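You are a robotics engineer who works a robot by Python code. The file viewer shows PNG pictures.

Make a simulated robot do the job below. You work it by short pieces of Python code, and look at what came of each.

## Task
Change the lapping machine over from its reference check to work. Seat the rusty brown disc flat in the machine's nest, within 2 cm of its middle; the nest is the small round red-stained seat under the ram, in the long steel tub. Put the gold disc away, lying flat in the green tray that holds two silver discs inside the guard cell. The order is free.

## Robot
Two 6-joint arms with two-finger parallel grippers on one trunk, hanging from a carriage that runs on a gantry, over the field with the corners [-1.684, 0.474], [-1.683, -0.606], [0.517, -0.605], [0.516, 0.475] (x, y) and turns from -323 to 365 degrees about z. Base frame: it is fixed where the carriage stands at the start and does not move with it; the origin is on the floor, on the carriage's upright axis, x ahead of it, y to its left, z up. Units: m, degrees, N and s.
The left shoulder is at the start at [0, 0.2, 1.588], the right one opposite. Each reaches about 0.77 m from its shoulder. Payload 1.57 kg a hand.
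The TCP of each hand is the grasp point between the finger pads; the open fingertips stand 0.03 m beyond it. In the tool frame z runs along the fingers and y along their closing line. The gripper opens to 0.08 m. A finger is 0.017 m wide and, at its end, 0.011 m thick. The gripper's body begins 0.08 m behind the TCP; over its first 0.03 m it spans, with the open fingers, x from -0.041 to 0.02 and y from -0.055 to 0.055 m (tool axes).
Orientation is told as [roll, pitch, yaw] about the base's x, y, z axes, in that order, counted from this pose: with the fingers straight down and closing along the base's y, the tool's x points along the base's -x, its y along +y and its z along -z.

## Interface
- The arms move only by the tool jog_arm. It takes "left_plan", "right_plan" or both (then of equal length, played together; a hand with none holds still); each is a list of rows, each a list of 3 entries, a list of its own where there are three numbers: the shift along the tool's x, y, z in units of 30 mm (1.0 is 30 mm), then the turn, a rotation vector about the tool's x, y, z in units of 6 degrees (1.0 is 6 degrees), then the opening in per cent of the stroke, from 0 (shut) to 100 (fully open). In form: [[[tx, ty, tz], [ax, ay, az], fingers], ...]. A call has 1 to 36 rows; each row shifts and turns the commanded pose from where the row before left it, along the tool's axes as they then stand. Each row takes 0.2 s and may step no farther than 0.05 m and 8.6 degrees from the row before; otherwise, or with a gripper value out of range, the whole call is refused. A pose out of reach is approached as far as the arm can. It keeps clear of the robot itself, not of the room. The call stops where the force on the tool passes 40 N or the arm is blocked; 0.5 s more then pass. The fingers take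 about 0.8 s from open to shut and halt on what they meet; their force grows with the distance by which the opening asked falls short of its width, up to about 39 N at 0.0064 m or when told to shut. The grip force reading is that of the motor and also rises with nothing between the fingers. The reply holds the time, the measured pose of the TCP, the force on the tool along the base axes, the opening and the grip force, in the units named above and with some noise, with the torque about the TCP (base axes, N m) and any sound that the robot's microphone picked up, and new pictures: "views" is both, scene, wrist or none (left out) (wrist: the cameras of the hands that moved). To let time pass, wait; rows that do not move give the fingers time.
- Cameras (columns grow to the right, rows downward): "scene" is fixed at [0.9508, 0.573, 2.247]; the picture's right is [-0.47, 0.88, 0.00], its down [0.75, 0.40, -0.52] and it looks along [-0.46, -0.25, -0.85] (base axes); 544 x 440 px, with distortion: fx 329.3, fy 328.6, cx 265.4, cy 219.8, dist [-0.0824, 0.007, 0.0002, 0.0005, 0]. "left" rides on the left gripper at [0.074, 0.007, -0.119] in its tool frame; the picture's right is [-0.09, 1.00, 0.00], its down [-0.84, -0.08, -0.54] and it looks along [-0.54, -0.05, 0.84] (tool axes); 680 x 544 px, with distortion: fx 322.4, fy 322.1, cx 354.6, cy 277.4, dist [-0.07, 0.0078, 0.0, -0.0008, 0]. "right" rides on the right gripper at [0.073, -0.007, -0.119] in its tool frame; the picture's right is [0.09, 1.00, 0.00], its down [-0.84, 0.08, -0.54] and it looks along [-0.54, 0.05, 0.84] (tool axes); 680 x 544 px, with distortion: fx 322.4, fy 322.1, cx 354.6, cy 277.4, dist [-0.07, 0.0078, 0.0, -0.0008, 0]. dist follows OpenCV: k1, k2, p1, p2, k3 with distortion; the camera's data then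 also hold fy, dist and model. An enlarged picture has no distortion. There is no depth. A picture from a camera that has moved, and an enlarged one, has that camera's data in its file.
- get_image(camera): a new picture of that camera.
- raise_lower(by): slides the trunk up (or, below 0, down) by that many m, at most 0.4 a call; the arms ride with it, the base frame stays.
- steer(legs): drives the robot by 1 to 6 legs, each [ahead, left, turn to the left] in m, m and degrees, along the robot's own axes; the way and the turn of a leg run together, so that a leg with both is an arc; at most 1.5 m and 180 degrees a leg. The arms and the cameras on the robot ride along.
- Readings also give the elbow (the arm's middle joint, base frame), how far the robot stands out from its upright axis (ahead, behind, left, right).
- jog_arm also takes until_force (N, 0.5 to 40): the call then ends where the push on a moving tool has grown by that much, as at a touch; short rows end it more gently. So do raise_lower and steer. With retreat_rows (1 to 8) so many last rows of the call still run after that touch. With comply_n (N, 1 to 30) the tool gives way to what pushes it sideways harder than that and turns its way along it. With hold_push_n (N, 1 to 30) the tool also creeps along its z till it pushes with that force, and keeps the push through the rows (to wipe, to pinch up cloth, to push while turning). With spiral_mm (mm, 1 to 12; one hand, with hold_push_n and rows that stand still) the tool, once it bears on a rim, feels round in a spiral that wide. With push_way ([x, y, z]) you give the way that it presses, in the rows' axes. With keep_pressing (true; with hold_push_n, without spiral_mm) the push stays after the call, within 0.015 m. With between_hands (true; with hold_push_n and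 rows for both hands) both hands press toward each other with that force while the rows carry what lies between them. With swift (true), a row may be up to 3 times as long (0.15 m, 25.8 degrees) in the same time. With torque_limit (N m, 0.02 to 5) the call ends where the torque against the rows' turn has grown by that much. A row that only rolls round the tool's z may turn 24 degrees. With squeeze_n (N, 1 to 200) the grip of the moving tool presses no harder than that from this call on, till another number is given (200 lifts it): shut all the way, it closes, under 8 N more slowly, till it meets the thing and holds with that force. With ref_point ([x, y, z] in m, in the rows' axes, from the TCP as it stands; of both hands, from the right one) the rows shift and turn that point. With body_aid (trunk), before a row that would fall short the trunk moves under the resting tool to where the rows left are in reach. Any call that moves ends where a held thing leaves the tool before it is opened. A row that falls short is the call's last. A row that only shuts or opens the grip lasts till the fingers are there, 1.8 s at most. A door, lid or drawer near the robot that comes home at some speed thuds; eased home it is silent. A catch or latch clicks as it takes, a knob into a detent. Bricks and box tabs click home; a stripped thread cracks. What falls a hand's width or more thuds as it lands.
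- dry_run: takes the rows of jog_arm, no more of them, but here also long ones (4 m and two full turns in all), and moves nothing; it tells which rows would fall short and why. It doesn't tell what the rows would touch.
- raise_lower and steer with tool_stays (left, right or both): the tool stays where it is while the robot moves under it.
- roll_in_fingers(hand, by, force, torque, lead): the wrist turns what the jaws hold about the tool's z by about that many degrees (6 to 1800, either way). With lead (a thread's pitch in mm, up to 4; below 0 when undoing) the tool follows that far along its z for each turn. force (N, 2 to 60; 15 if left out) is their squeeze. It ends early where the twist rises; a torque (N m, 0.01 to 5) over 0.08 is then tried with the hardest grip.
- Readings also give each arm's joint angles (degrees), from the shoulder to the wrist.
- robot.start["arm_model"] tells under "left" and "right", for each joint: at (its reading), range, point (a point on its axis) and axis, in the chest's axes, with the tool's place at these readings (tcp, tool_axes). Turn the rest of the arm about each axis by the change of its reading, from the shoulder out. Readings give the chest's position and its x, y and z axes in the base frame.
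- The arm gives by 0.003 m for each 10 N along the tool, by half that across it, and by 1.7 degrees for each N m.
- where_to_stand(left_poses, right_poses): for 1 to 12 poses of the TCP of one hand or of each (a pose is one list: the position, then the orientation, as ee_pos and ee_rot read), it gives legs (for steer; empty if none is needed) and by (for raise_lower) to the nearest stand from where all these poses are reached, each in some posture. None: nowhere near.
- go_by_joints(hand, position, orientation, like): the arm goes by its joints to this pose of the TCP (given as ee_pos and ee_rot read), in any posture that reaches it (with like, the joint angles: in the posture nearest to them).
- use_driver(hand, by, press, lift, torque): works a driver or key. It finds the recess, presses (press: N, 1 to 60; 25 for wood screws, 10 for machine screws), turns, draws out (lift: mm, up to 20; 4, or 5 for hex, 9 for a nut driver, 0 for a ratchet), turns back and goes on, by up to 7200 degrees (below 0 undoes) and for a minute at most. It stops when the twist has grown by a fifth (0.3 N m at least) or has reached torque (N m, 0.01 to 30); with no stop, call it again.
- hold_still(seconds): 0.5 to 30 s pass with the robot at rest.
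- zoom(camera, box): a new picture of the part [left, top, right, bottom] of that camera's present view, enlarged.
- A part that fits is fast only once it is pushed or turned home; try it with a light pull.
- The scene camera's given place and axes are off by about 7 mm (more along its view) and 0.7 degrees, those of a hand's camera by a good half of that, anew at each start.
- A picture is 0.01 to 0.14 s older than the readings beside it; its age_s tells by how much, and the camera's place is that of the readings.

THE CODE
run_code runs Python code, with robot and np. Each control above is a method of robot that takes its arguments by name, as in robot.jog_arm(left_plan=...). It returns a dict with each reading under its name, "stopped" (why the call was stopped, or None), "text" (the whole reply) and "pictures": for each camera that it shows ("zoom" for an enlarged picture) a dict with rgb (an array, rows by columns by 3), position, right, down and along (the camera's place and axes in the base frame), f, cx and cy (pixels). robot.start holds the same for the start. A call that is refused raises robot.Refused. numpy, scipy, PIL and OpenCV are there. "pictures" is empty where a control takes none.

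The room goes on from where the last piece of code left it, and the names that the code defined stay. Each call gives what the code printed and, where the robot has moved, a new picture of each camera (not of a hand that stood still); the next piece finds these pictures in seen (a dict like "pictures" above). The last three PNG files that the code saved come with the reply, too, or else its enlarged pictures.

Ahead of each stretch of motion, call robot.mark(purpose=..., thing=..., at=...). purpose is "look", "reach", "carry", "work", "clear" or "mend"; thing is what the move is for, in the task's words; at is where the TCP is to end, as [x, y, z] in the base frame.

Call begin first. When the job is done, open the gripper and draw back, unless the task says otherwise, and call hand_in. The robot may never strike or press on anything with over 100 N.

Request:
begin()

```text
The code runs in /workdir/runs/start0.
time_s: 0.0
left_ee_pos: [0.3194, 0.2, 0.9997]
left_ee_rot: [0.0, -28.7, 0.1]
left_force: [-1.3, -0.3, 0.8]
left_ft_torque: [-0.02, 0.0, -0.01]
left_grip_width: 0.08
left_finger_force: 0.0
left_joint angles: [0.0, -7.8, 0.0, 84.5, 0.0, -48.1, 0.0]
left_elbow: [-0.0082, 0.1977, 1.2845]
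right_ee_pos: [0.3365, 0.0225, 0.9993]
right_ee_rot: [0.0, 0.0, 0.0]
right_force: [0.1, -0.7, 0.1]
right_ft_torque: [0.01, 0.01, 0.01]
right_grip_width: 0.0799
right_finger_force: 0.0
right_joint angles: [-33.6, 42.4, 0.0, 12.6, 0.0, -55.0, 33.6]
right_elbow: [0.1925, -0.0718, 1.3875]
trunk travel left (down, up): [-0.588, 0.048]
robot x, y, heading: [-0.0038, 0.0004, 0.3]
stands out: [0.386, 0.094, 0.263, 0.287]
chest position: [0.0006, -0.0003, 1.5882]
chest axes: [[1.0, 0.0, 0.0], [0.0, 1.0, 0.0], [0.0, 0.0, 1.0]]
at 0 s; pictures: scene, right, left
```

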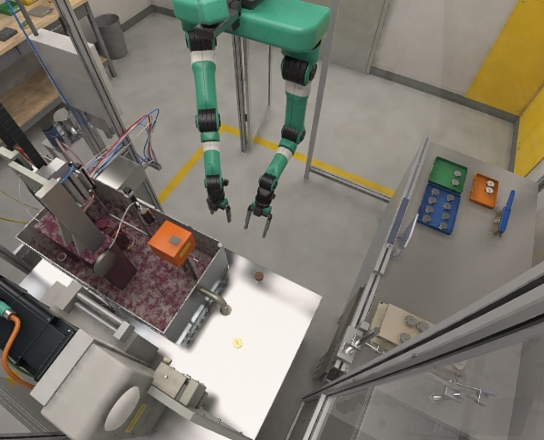

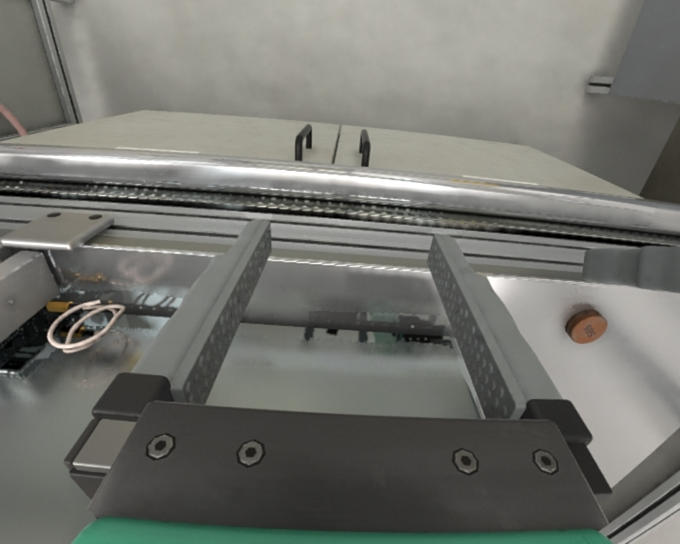

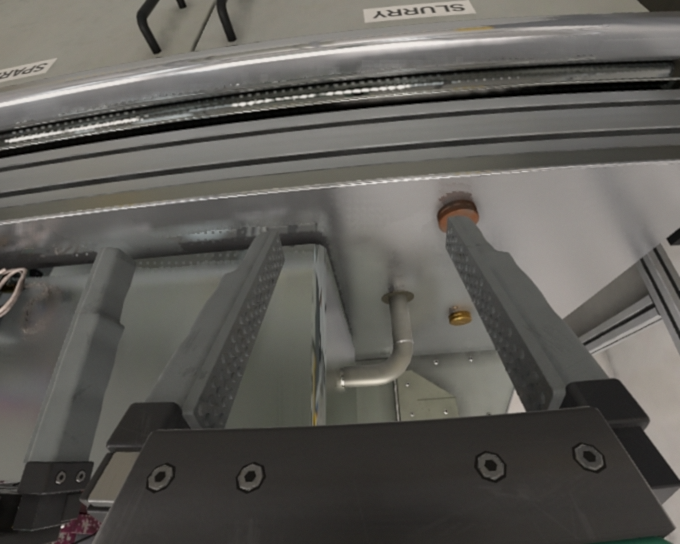

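```python
import json
s=robot.start
print(s.keys())
print(s['text'])
print(s['arm_model'])
for k,p in s['pictures'].items():
    print(k,{a:(b if a!='rgb' else b.shape) for a,b in p.items()})
from PIL import Image
def save(p,name,scale=1):
    im=Image.fromarray(np.asarray(p['rgb'] if isinstance(p,dict) else p).astype(np.uint8))
    if scale!=1: im=im.resize((int(im.width*scale),int(im.height*scale)),Image.LANCZOS)
    im.save(name)
save(s['pictures']['scene'],'scene.png',2.5)
```

```text
dict_keys(['stopped', 'text', 'time_s', 'left_ee_pos', 'left_ee_rot', 'left_force', 'left_ft_torque', 'left_grip_width', 'left_finger_force', 'left_joint angles', 'left_elbow', 'right_ee_pos', 'right_ee_rot', 'right_force', 'right_ft_torque', 'right_grip_width', 'right_finger_force', 'right_joint angles', 'right_elbow', 'trunk travel left (down, up)', 'robot x, y, heading', 'stands out', 'chest position', 'chest axes', 'pictures', 'arm_model'])
time_s: 0.0
left_ee_pos: [0.3194, 0.2, 0.9997]
left_ee_rot: [0.0, -28.7, 0.1]
left_force: [-1.3, -0.3, 0.8]
left_ft_torque: [-0.02, 0.0, -0.01]
left_grip_width: 0.08
left_finger_force: 0.0
left_joint angles: [0.0, -7.8, 0.0, 84.5, 0.0, -48.1, 0.0]
left_elbow: [-0.0082, 0.1977, 1.2845]
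right_ee_pos: [0.3365, 0.0225, 0.9993]
right_ee_rot: [0.0, 0.0, 0.0]
right_force: [0.1, -0.7, 0.1]
right_ft_torque: [0.01, 0.01, 0.01]
right_grip_width: 0.0799
right_finger_force: 0.0
right_joint angles: [-33.6, 42.4, 0.0, 12.6, 0.0, -55.0, 33.6]
right_elbow: [0.1925, -0.0718, 1.3875]
trunk travel left (down, up): [-0.588, 0.048]
robot x, y, heading: [-0.0038, 0.0004, 0.3]
stands out: [0.386, 0.094, 0.263, 0.287]
chest position: [0.0006, -0.0003, 1.5882]
chest axes: [[1.0, 0.0, 0.0], [0.0, 1.0, 0.0], [0.0, 0.0, 1.0]]
{'left': {'at': [0.01, -7.83, 0.0, 84.55, 0.01, -48.07, -0.01], 'range': [[-107.0, 107.0], [-66.0, 124.0], [0.0, 0.0], [2.0, 147.0], [-164.0, 164.0], [-55.0, 115.0], [-172.0, 172.0]], 'point': [[0.0, 0.1996, 0.0952], [0.0, 0.1996, 0.0], [-0.0124, 0.1996, -0.09], [-0.0081, 0.1996, -0.3046], [0.0574, 0.1996, -0.3544], [0.213, 0.1996, -0.3911], [0.2466, 0.1996, -0.4526]], 'axis': [[0.0, 0.0, 1.0], [0.0001, -1.0, 0.0], [0.0, 0.0, 0.0], [0.0001, -1.0, 0.0], [-0.9733, -0.0001, 0.2297], [0.0001, -1.0, 0.0001], [-0.4794, 0.0, 0.8776]], 'slides': [False, False, False, False, False, False, False], 'tcp': [0.3209, 0.1996, -0.5886], 'tool_axes': [[-0.8776, 0.0001, -0.4794], [0.0001, 1.0, 0.0], [0.4794, 0.0, -0.8776]]}, 'right': {'at': [-33.58, 42.42, 0.0, 12.59, 0.0, -55.0, 33.58], 'range': [[-107.0, 107.0], [-66.0, 124.0], [0.0, 0.0], [2.0, 147.0], [-164.0, 164.0], [-55.0, 115.0], [-172.0, 172.0]], 'point': [[0.0, -0.1996, 0.0952], [0.0, -0.1996, 0.0], [0.0511, -0.1657, -0.0671], [0.1908, -0.0729, -0.201], [0.2261, -0.0494, -0.2716], [0.3353, 0.023, -0.3633], [0.3353, 0.023, -0.4333]], 'axis': [[0.0, 0.0, -1.0], [0.5531, -0.8331, 0.0], [0.0, 0.0, 0.0], [0.5531, -0.8331, 0.0], [0.6825, 0.4531, -0.5735], [0.5532, -0.8331, 0.0], [0.0001, 0.0, -1.0]], 'slides': [False, False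, False, False, False, False, False], 'tcp': [0.3353, 0.023, -0.5883], 'tool_axes': [[-1.0, -0.0001, -0.0001], [-0.0001, 1.0, 0.0], [0.0001, 0.0, -1.0]]}}
scene {'position': array([0.9508, 0.573 , 2.247 ]), 'right': array([-0.471 ,  0.8821,  0.    ]), 'down': array([ 0.7516,  0.4013, -0.5234]), 'along': array([-0.4617, -0.2465, -0.8521]), 'f': 329.3, 'cx': 265.4, 'cy': 219.8, 'fy': 328.6, 'dist': array([-0.0824,  0.007 ,  0.0002,  0.0005,  0.    ]), 'model': 'radial', 'age_s': 0.051, 'rgb': (440, 544, 3)}
right {'position': array([0.262 , 0.016 , 1.1189]), 'right': array([-0.093 ,  0.9956,  0.    ]), 'down': array([0.8366, 0.0781, 0.5421]), 'along': array([ 0.5398,  0.0504, -0.8403]), 'f': 322.4, 'cx': 354.6, 'cy': 277.4, 'fy': 322.1, 'dist': array([-0.07  ,  0.0078,  0.    , -0.0008,  0.    ]), 'model': 'radial', 'age_s': 0.021, 'rgb': (544, 680, 3)}
left {'position': array([0.1997, 0.2068, 1.0689]), 'right': array([0.081 , 0.9956, 0.0459]), 'down': array([ 0.4735, -0.079 ,  0.8772]), 'along': array([ 0.877 , -0.0493, -0.4778]), 'f': 322.4, 'cx': 354.6, 'cy': 277.4, 'fy': 322.1, 'dist': array([-0.07  ,  0.0078,  0.    , -0.0008,  0.    ]), 'model': 'radial', 'age_s': 0.049, 'rgb': (544, 680, 3)}
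at 0 s; pictures: scene.png
```

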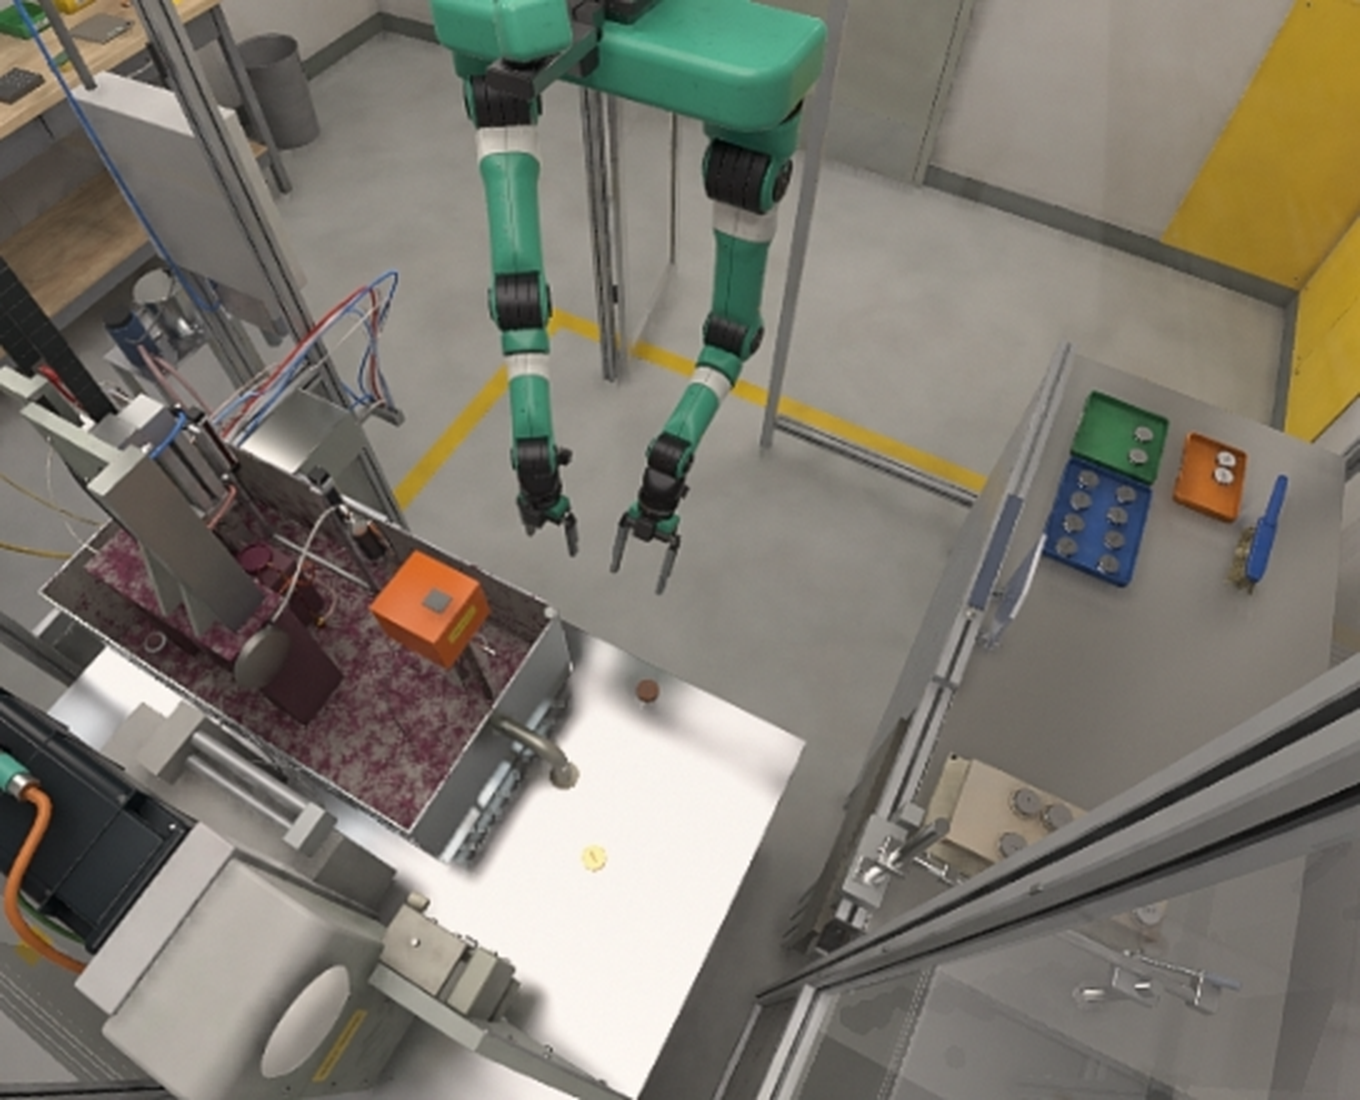

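```python
z1=robot.zoom(camera='scene',box=[20,140,180,300])['pictures']['zoom']
z2=robot.zoom(camera='scene',box=[370,120,540,290])['pictures']['zoom']
z3=robot.zoom(camera='scene',box=[180,230,330,380])['pictures']['zoom']
print({a:(b if a!='rgb' else b.shape) for a,b in z1.items()})
```

```text
{'position': array([0.9508, 0.573 , 2.247 ]), 'right': array([-0.471 ,  0.8821,  0.    ]), 'down': array([ 0.7516,  0.4013, -0.5234]), 'along': array([-0.4617, -0.2465, -0.8521]), 'f': 857.8, 'cx': 721.9, 'cy': 220.4, 'age_s': 0.051, 'rgb': (442, 544, 3)}
at 0 s; pictures: 002_zoom.png, 003_zoom.png, 004_zoom.png
```

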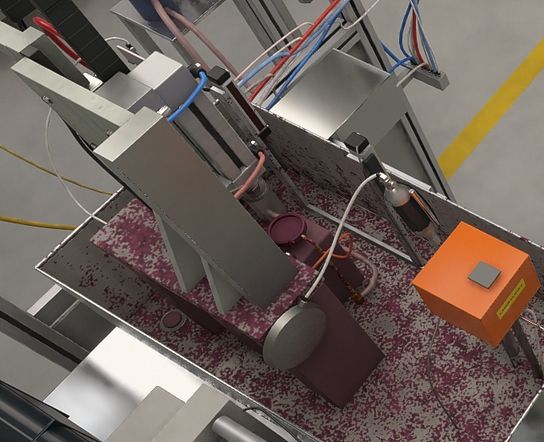

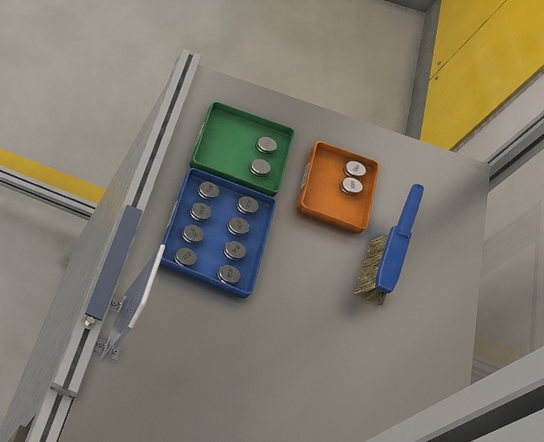

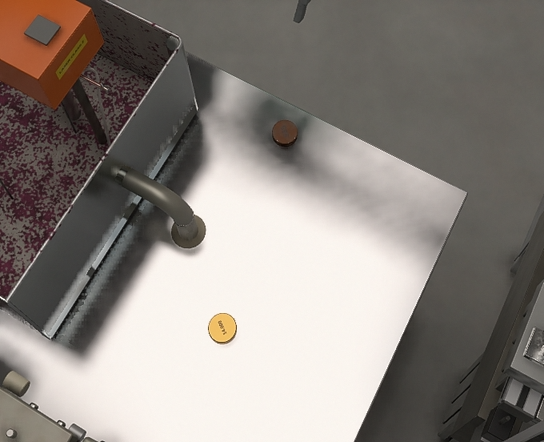

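```python
import cv2
from scipy.spatial.transform import Rotation as Rot
np.set_printoptions(precision=4,suppress=True,linewidth=150)
def ray(p,u,v):
    K=np.array([[p['f'],0,p['cx']],[0,p.get('fy',p['f']),p['cy']],[0,0,1.]])
    d=np.array(p['dist'],float) if p.get('dist') is not None else np.zeros(5)
    xy=cv2.undistortPointsIter(np.array([[[u,v]]],float),K,d,None,None,(3,50,1e-9))[0,0]
    r=np.array(p['right'])*xy[0]+np.array(p['down'])*xy[1]+np.array(p['along'])
    return np.array(p['position'],float), r/np.linalg.norm(r)
def onz(p,u,v,z):
    o,r=ray(p,u,v); return o+r*(z-o[2])/r[2]
def tri(*obs):
    A=np.zeros((3,3));b=np.zeros(3);rs=[]
    for p,u,v in obs:
        o,r=ray(p,u,v);M=np.eye(3)-np.outer(r,r);A+=M;b+=M@o;rs.append((o,M))
    X=np.linalg.solve(A,b)
    return X,[round(float(np.linalg.norm(M@(X-o))),4) for o,M in rs]
def proj(p,X):
    X=np.atleast_2d(np.array(X,float))-np.array(p['position'])
    c=np.stack([X@np.array(p['right']),X@np.array(p['down']),X@np.array(p['along'])],1)
    K=np.array([[p['f'],0,p['cx']],[0,p.get('fy',p['f']),p['cy']],[0,0,1.]])
    d=np.array(p['dist'],float) if p.get('dist') is not None else np.zeros(5)
    return cv2.projectPoints(c,np.zeros(3),np.zeros(3),K,d)[0].reshape(-1,2)
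P0=s['pictures']
zn=robot.zoom(camera='scene',box=[65,180,155,253])['pictures']['zoom']
zl=robot.zoom(camera='left',box=[370,170,570,340])['pictures']['zoom']
zr=robot.zoom(camera='right',box=[520,275,650,379])['pictures']['zoom']
print(tri((z3,285,132),(P0['right'],589,329),(P0['left'],458,218)))
print(tri((z3,222,327),(P0['left'],460,320)))
```

```text
(array([0.4711, 0.2949, 0.8627]), [0.0085, 0.0013, 0.0074])
(array([0.769 , 0.3568, 0.8672]), [0.008, 0.008])
at 0 s; pictures: 005_zoom.png, 006_zoom.png, 007_zoom.png
```

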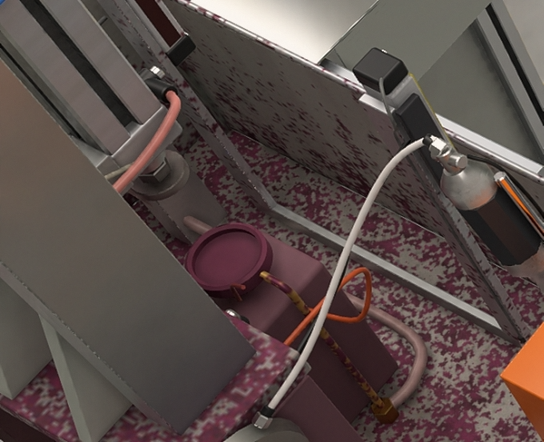

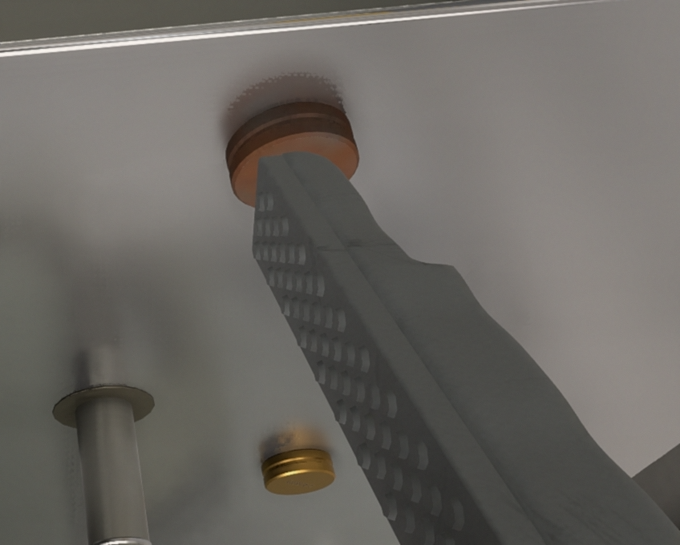

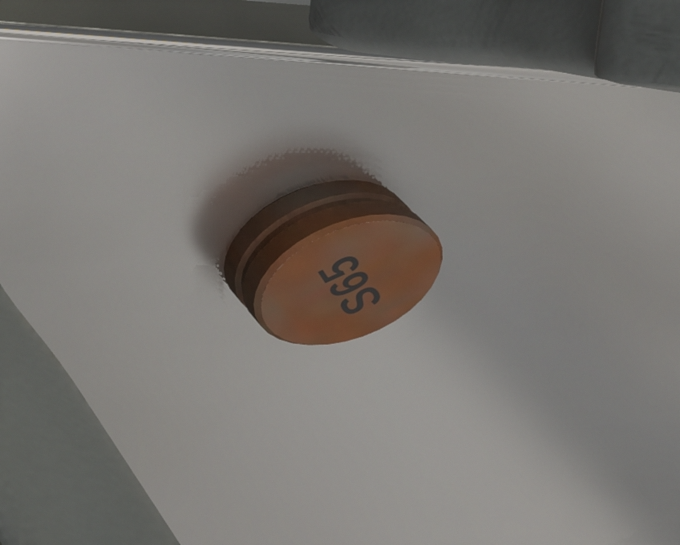

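```python
print('brown',tri((z3,285,132),(zr,350,280)), tri((zl,295,171),(zr,350,280)))
print('gold',tri((z3,222,327),(zl,300,481)))
for z in (0.85,0.865):
    print(z,'brown',onz(z3,285,132,z),np.linalg.norm(onz(z3,272.5,132,z)-onz(z3,297.5,132,z)),'gold',onz(z3,222,327,z),np.linalg.norm(onz(z3,208,327,z)-onz(z3,236.5,327,z)))
    print('table corner',onz(z3,466,193,z),'edge',onz(z3,190,53,z),onz(z3,355,440,z))
    print('tub base',onz(z3,198,110,z),onz(z3,47,337,z))
for z in (0.95,1.0,1.05,1.1):
    print(z,'tub rim',onz(z3,178,38,z),onz(z3,6,299,z),onz(z1,36,267,z),'nest',onz(zn,229,258,z))
for z in (0.75,0.8,0.85,0.9):
    print(z,'tray',[onz(z2,*q,z) for q in [(213,101),(295,129),(276,196),(191,163)]],'discs',onz(z2,266,144,z),onz(z2,260,166,z))
save(np.rot90(P0['left']['rgb'],2),'l.png',2);save(np.rot90(P0['right']['rgb'],2),'r.png',2)
save(z1,'z1.png',2.5)
```

```text
brown (array([0.4721, 0.2906, 0.8655]), [0.0045, 0.0045]) (array([0.4773, 0.3046, 0.8582]), [0.0019, 0.0019])
gold (array([0.7692, 0.3574, 0.8694]), [0.0082, 0.0082])
0.85 brown [0.4703 0.2845 0.85  ] 0.03940643877663197 gold [0.7691 0.3464 0.85  ] 0.04028411309918902
table corner [0.4271 0.5747 0.85  ] edge [0.4226 0.0794 0.85  ] [0.8091 0.5761 0.85  ]
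tub base [0.5031 0.1441 0.85  ] [0.8965 0.1361 0.85  ]
0.865 brown [0.4755 0.2876 0.865 ] 0.038983320250039664 gold [0.771  0.3488 0.865 ] 0.03985157072518194
table corner [0.4327 0.5747 0.865 ] edge [0.4283 0.0847 0.865 ] [0.8106 0.5761 0.865 ]
tub base [0.5079 0.1487 0.865 ] [0.8971 0.1408 0.865 ]
0.95 tub rim [0.4471 0.0847 0.95  ] [0.887  0.0906 0.95  ] [ 0.8856 -0.7969  0.95  ] nest [ 0.6244 -0.4713  0.95  ]
1.0 tub rim [0.4666 0.1035 1.    ] [0.8895 0.1092 1.    ] [ 0.8881 -0.7441  1.    ] nest [ 0.637 -0.431  1.   ]
1.05 tub rim [0.486  0.1224 1.05  ] [0.8919 0.1278 1.05  ] [ 0.8906 -0.6913  1.05  ] nest [ 0.6495 -0.3908  1.05  ]
1.1 tub rim [0.5054 0.1412 1.1   ] [0.8944 0.1464 1.1   ] [ 0.8932 -0.6385  1.1   ] nest [ 0.6621 -0.3505  1.1   ]
0.75 tray [array([-0.7761,  0.8614,  0.75  ]), array([-0.7778,  1.0594,  0.75  ]), array([-0.5464,  1.0564,  0.75  ]), array([-0.5513,  0.8596,  0.75  ])] discs [-0.6955  1.0058  0.75  ] [-0.6194  1.0063  0.75  ]
0.8 tray [array([-0.7184,  0.8518,  0.8   ]), array([-0.72  ,  1.0431,  0.8   ]), array([-0.4964,  1.0403,  0.8   ]), array([-0.5011,  0.85  ,  0.8   ])] discs [-0.6405  0.9914  0.8   ] [-0.567   0.9919  0.8   ]
0.85 tray [array([-0.6608,  0.8422,  0.85  ]), array([-0.6623,  1.0269,  0.85  ]), array([-0.4464,  1.0241,  0.85  ]), array([-0.451 ,  0.8404,  0.85  ])] discs [-0.5855  0.9769  0.85  ] [-0.5145  0.9774  0.85  ]
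0.9 tray [array([-0.6031,  0.8325,  0.9   ]), array([-0.6046,  1.0106,  0.9   ]), array([-0.3964,  1.008 ,  0.9   ]), array([-0.4008,  0.8309,  0.9   ])] discs [-0.5305  0.9625  0.9   ] [-0.4621  0.9629  0.9   ]
at 0 s; pictures: l.png, r.png, z1.png
```

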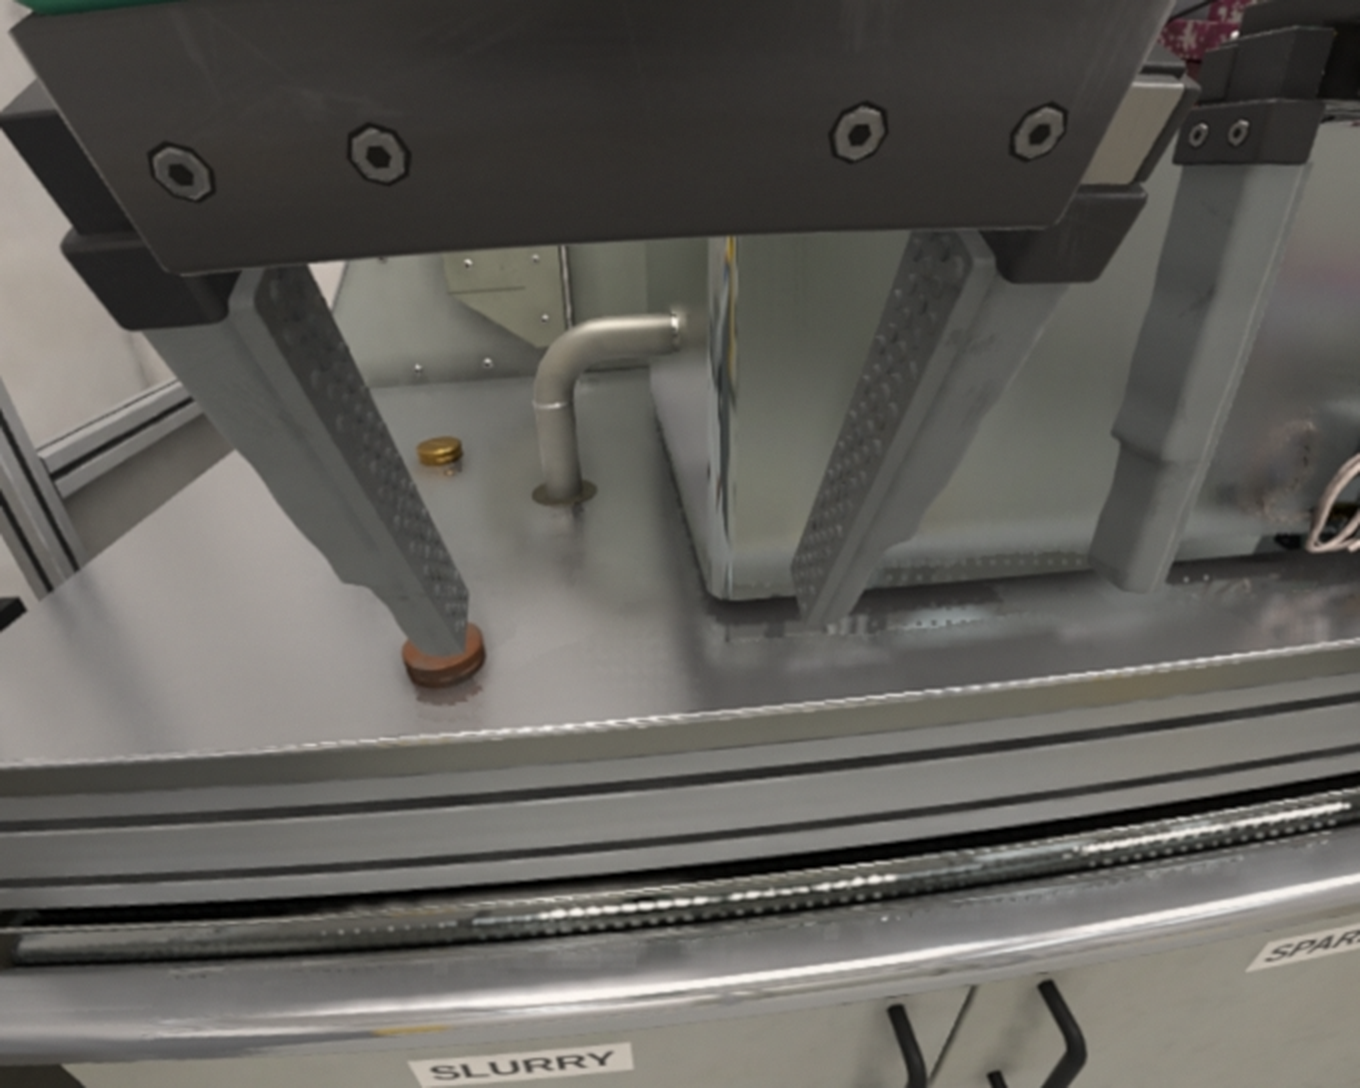

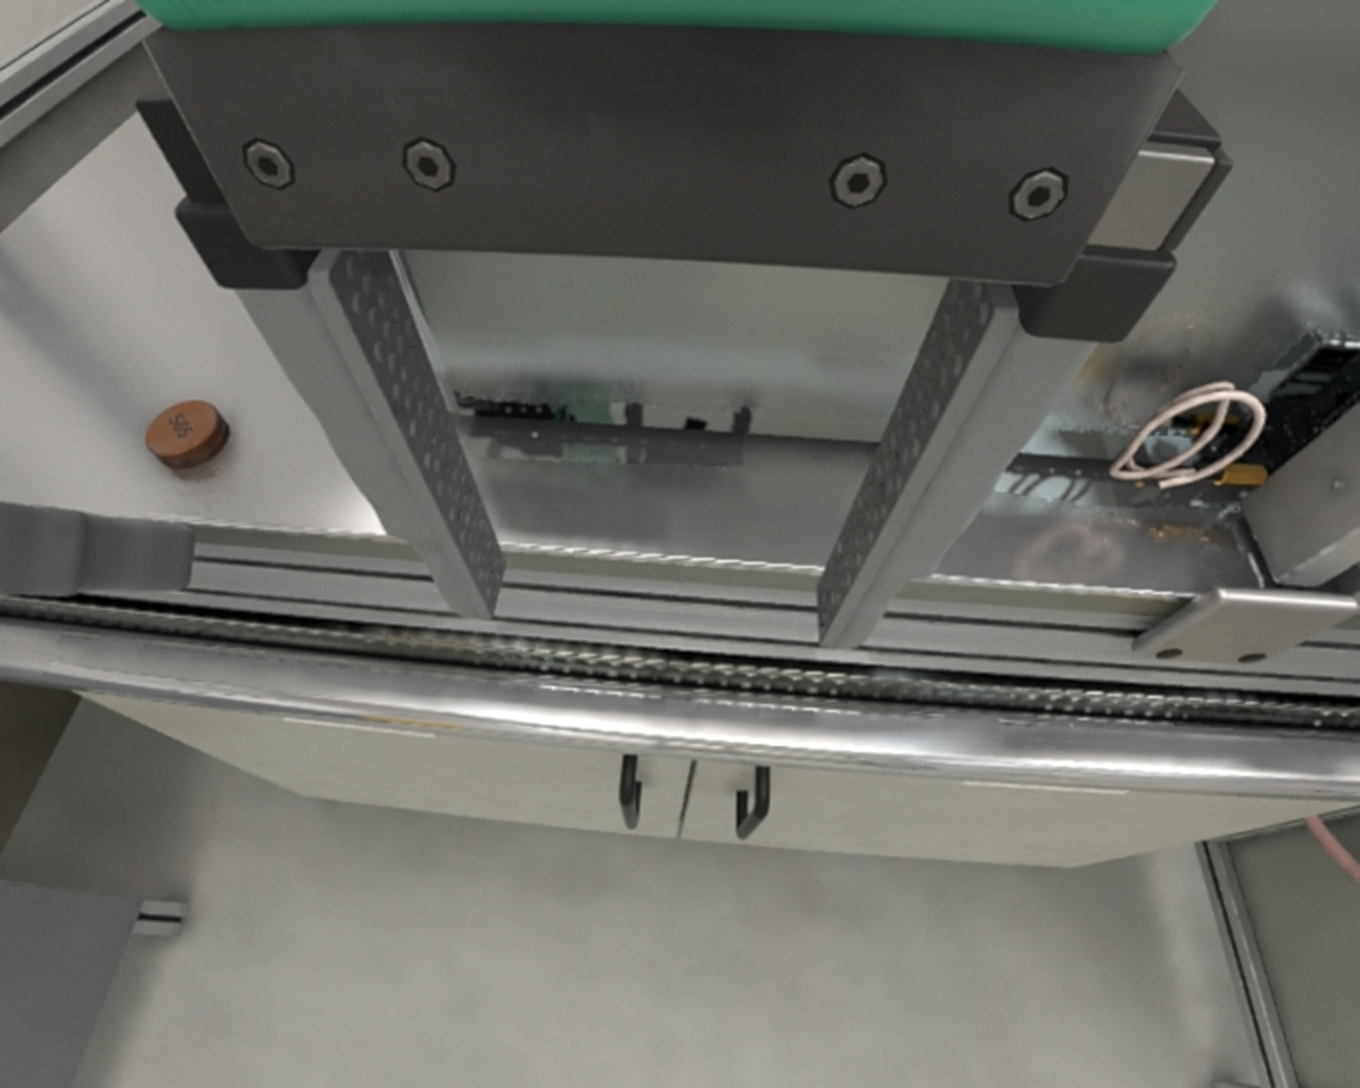

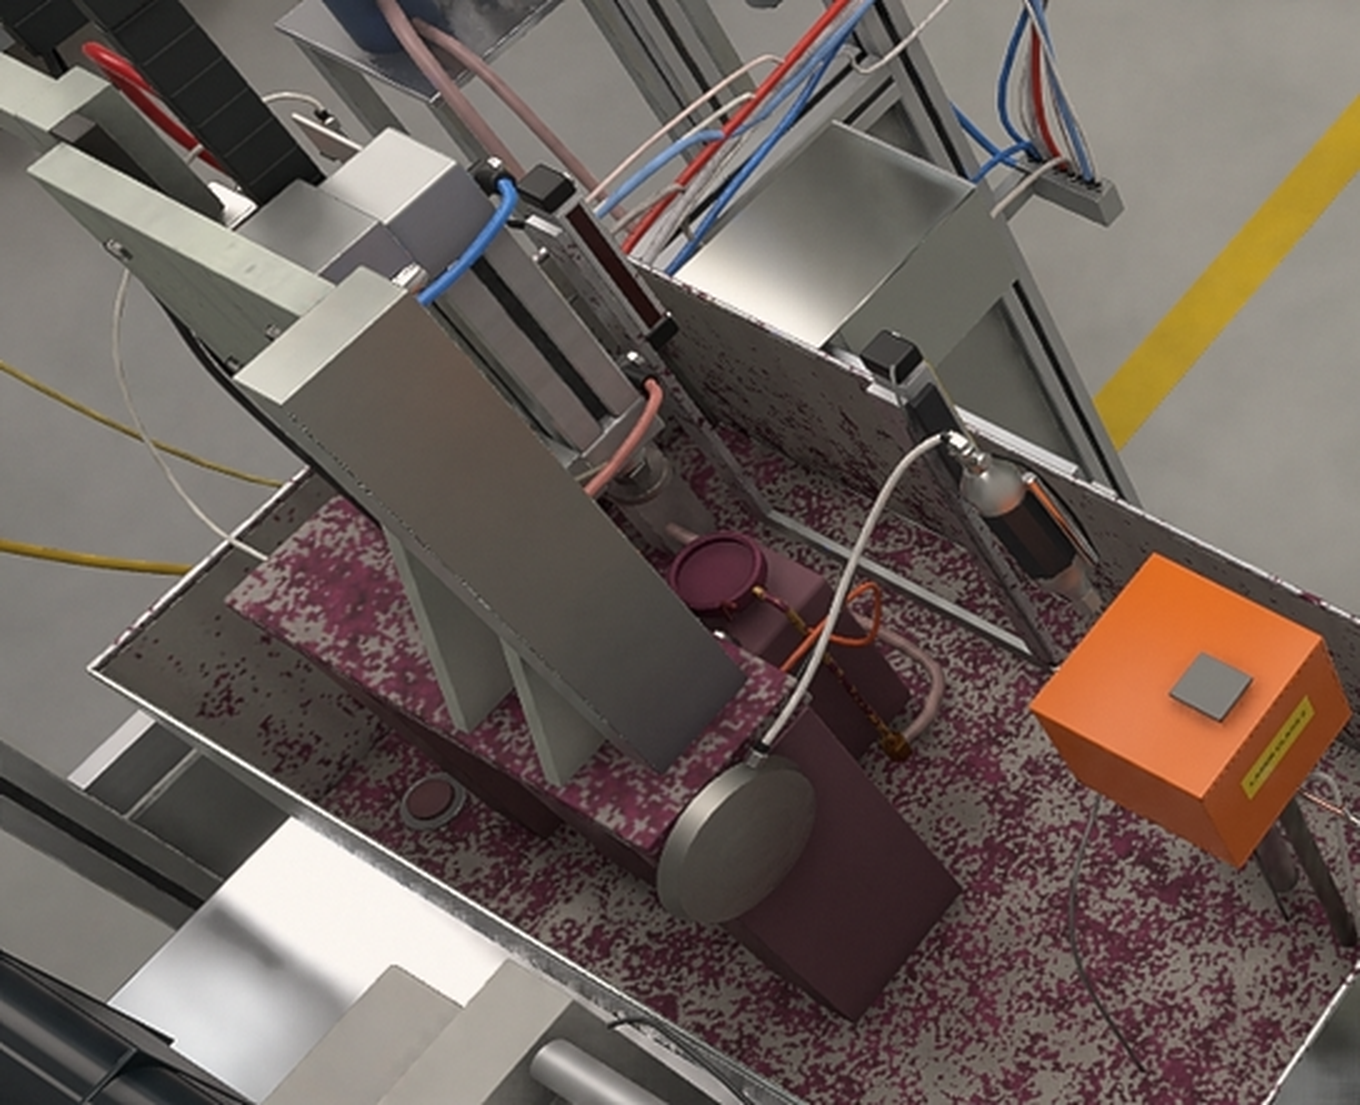

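```python
zn2=robot.zoom(camera='scene',box=[80,195,125,240])['pictures']['zoom']
def enh(p,g=0.7):
    return (255*(np.asarray(p['rgb'])/255.)**g)
save(enh(zn2),'zn2.png',2.2); save(enh(zn),'zn.png',2.4)
def height_on(p,u,v,xy):
    o,r=ray(p,u,v); t=((np.array(xy)-o[:2])@r[:2])/(r[:2]@r[:2]); X=o+t*r; return X
for zN in (1.0,1.05,1.1):
    N=onz(zn,229,258,zN)
    print(N,'diam',np.linalg.norm(onz(zn,186,265,zN)-onz(zn,272,251,zN)),[height_on(zn,u,v,N[:2]) for u,v in [(193,212),(163,176),(125,130)]])
```

```text
[ 0.637 -0.431  1.   ] diam 0.06484552637678485 [array([ 0.6356, -0.4306,  1.0653]), array([ 0.6356, -0.4306,  1.114 ]), array([ 0.6354, -0.4305,  1.1721])]
[ 0.6495 -0.3908  1.05  ] diam 0.062245465174828755 [array([ 0.6483, -0.3904,  1.1127]), array([ 0.6482, -0.3904,  1.1594]), array([ 0.648 , -0.3903,  1.2152])]
[ 0.6621 -0.3505  1.1   ] diam 0.05964540397287268 [array([ 0.6609, -0.3501,  1.16  ]), array([ 0.6609, -0.3501,  1.2049]), array([ 0.6607, -0.3501,  1.2583])]
at 0 s; pictures: zn2.png, zn.png
```

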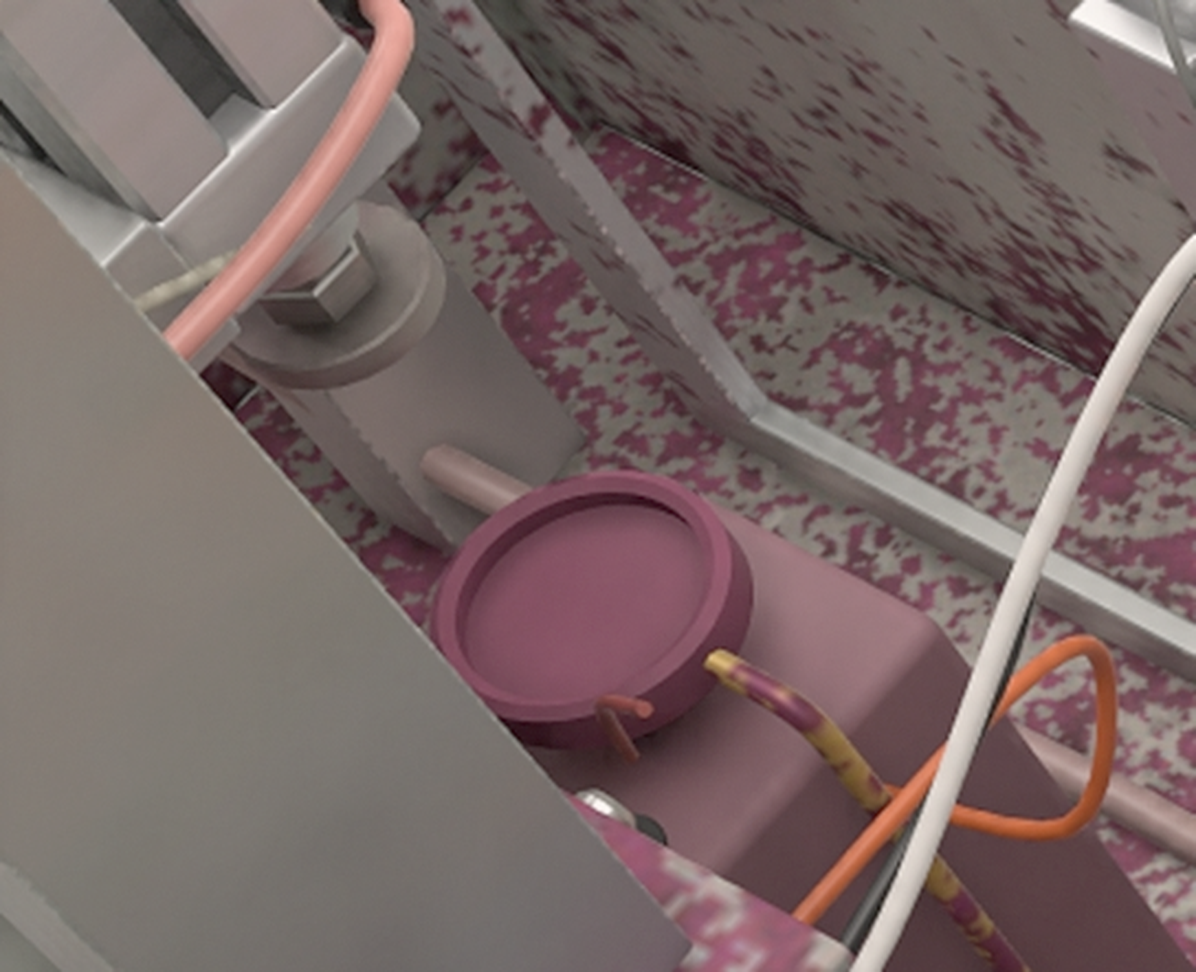

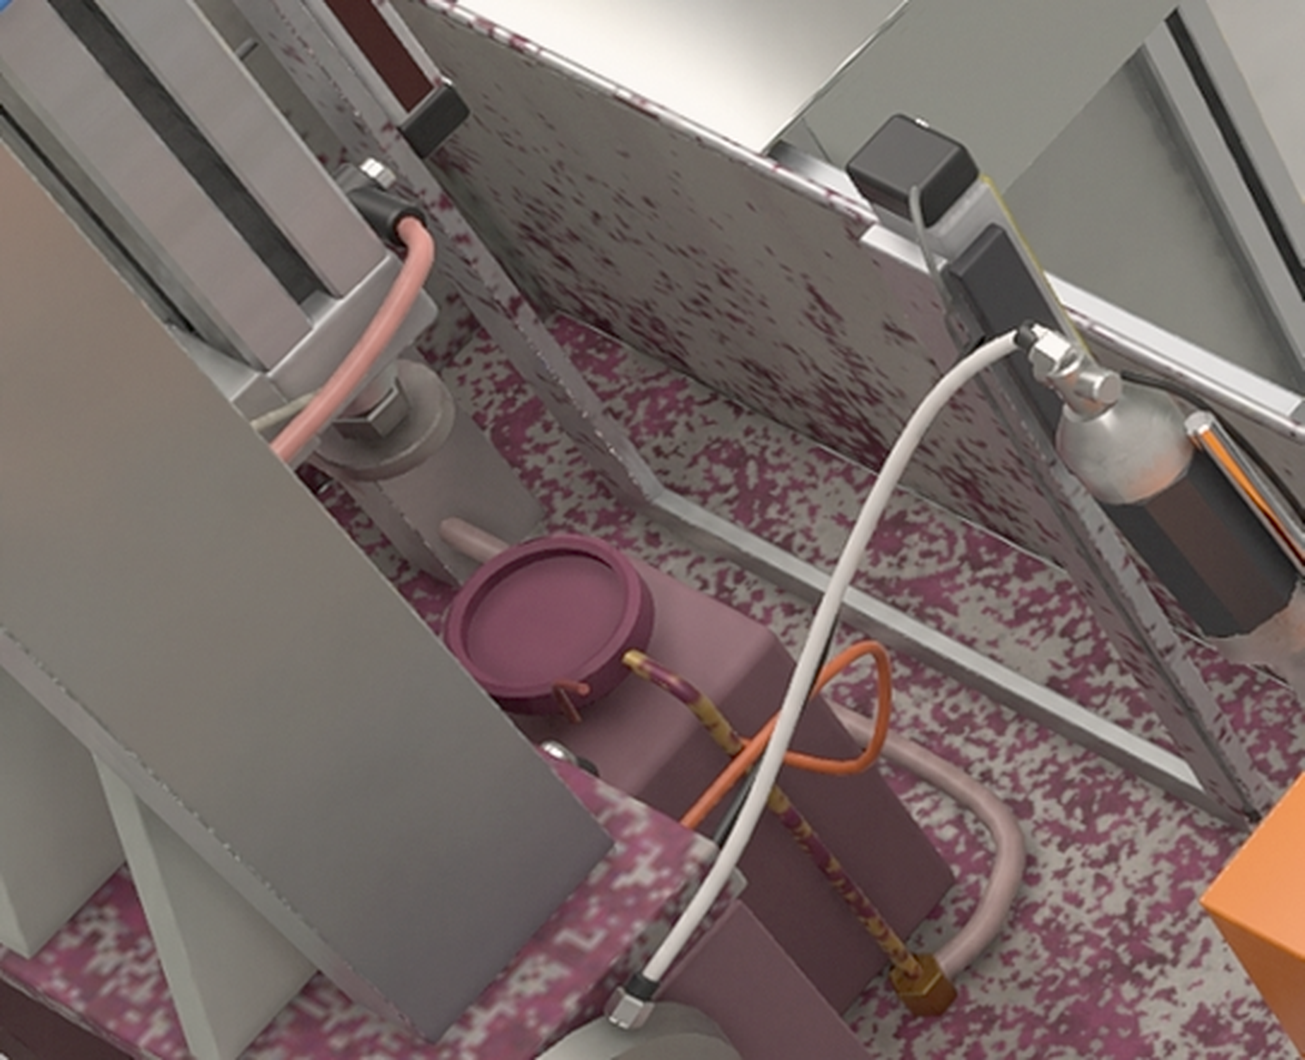

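```python
def onx(p,u,v,x):
    o,r=ray(p,u,v); return o+r*(x-o[0])/r[0]
def ony(p,u,v,y):
    o,r=ray(p,u,v); return o+r*(y-o[1])/r[1]
print('wall foot',onx(zn,550/2.4,312/2.4,0.505),onx(zn,1050/2.4,560/2.4,0.505),'rim',onx(zn,600/2.4,90/2.4,0.503),onx(z3,178,38,0.503))
for zf in (0.86,0.88):
    B=onz(zn,397,367,zf); print('block',B,height_on(zn,321,267,B[:2]))
    A=onz(zn,655/2.4,495/2.4,zf); C=onz(zn,1250/2.4,815/2.4,zf)
    print('posts',A,C,height_on(z1,545/2.5,182/2.5,A[:2]),height_on(z1,890/2.5,350/2.5,C[:2]))
    D=onz(z1,1355/2.5,945/2.5,zf); print('orange',D,height_on(z1,1190/2.5,675/2.5,D[:2]))
for z in (0.95,1.0,1.05,1.1):
    print(z,'box',[onz(z1,u/2.5,v/2.5,z) for u,v in [(835,120),(980,185),(825,345),(680,275)]])
print('right cam box', onz(P0['right'],47,250,0.85), onz(P0['right'],60,290,0.85),onz(P0['right'],68,249,0.85))
print('tub foot', onz(P0['left'],318,244,0.85))
za=robot.zoom(camera='scene',box=[70,90,190,220])['pictures']['zoom']
save(enh(za),'za.png',2.4)
zb=robot.zoom(camera='scene',box=[0,0,200,180])['pictures']['zoom']
save(enh(zb),'zb.png',2.4)
zc=robot.zoom(camera='scene',box=[290,120,544,440])['pictures']['zoom']
save(enh(zc),'zc.png',2.4)
```

```text
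wall foot [ 0.505  -0.6239  0.877 ] [ 0.505  -0.3836  0.8846] rim [ 0.503 -0.479  1.097] [0.503  0.1389 1.0938]
block [ 0.6161 -0.3448  0.86  ] [ 0.6159 -0.3448  1.0234]
posts [ 0.5432 -0.5471  0.86  ] [ 0.5466 -0.27    0.86  ] [ 0.5303 -0.5423  1.2276] [ 0.5317 -0.2625  1.231 ]
orange [0.6219 0.0497 0.86  ] [0.6349 0.042  1.263 ]
block [ 0.6209 -0.3316  0.88  ] [ 0.6207 -0.3315  1.041 ]
posts [ 0.5491 -0.531   0.88  ] [ 0.5524 -0.2578  0.88  ] [ 0.5364 -0.5262  1.2423] [ 0.5377 -0.2505  1.2456]
orange [0.6267 0.0572 0.88  ] [0.6395 0.0496 1.2772]
0.95 box [array([ 0.2566, -0.6878,  0.95  ]), array([ 0.2556, -0.5394,  0.95  ]), array([ 0.4353, -0.54  ,  0.95  ]), array([ 0.4361, -0.6844,  0.95  ])]
1.0 box [array([ 0.2834, -0.6392,  1.    ]), array([ 0.2824, -0.4966,  1.    ]), array([ 0.4551, -0.4971,  1.    ]), array([ 0.456 , -0.6359,  1.    ])]
1.05 box [array([ 0.3101, -0.5906,  1.05  ]), array([ 0.3092, -0.4537,  1.05  ]), array([ 0.475 , -0.4542,  1.05  ]), array([ 0.4758, -0.5875,  1.05  ])]
1.1 box [array([ 0.3369, -0.542 ,  1.1   ]), array([ 0.336 , -0.4108,  1.1   ]), array([ 0.4949, -0.4113,  1.1   ]), array([ 0.4956, -0.539 ,  1.1   ])]
right cam box [ 0.4308 -0.2771  0.85  ] [ 0.4805 -0.2834  0.85  ] [ 0.4278 -0.2534  0.85  ]
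tub foot [0.5118 0.148  0.85  ]
at 0 s; pictures: za.png, zb.png, zc.png
```

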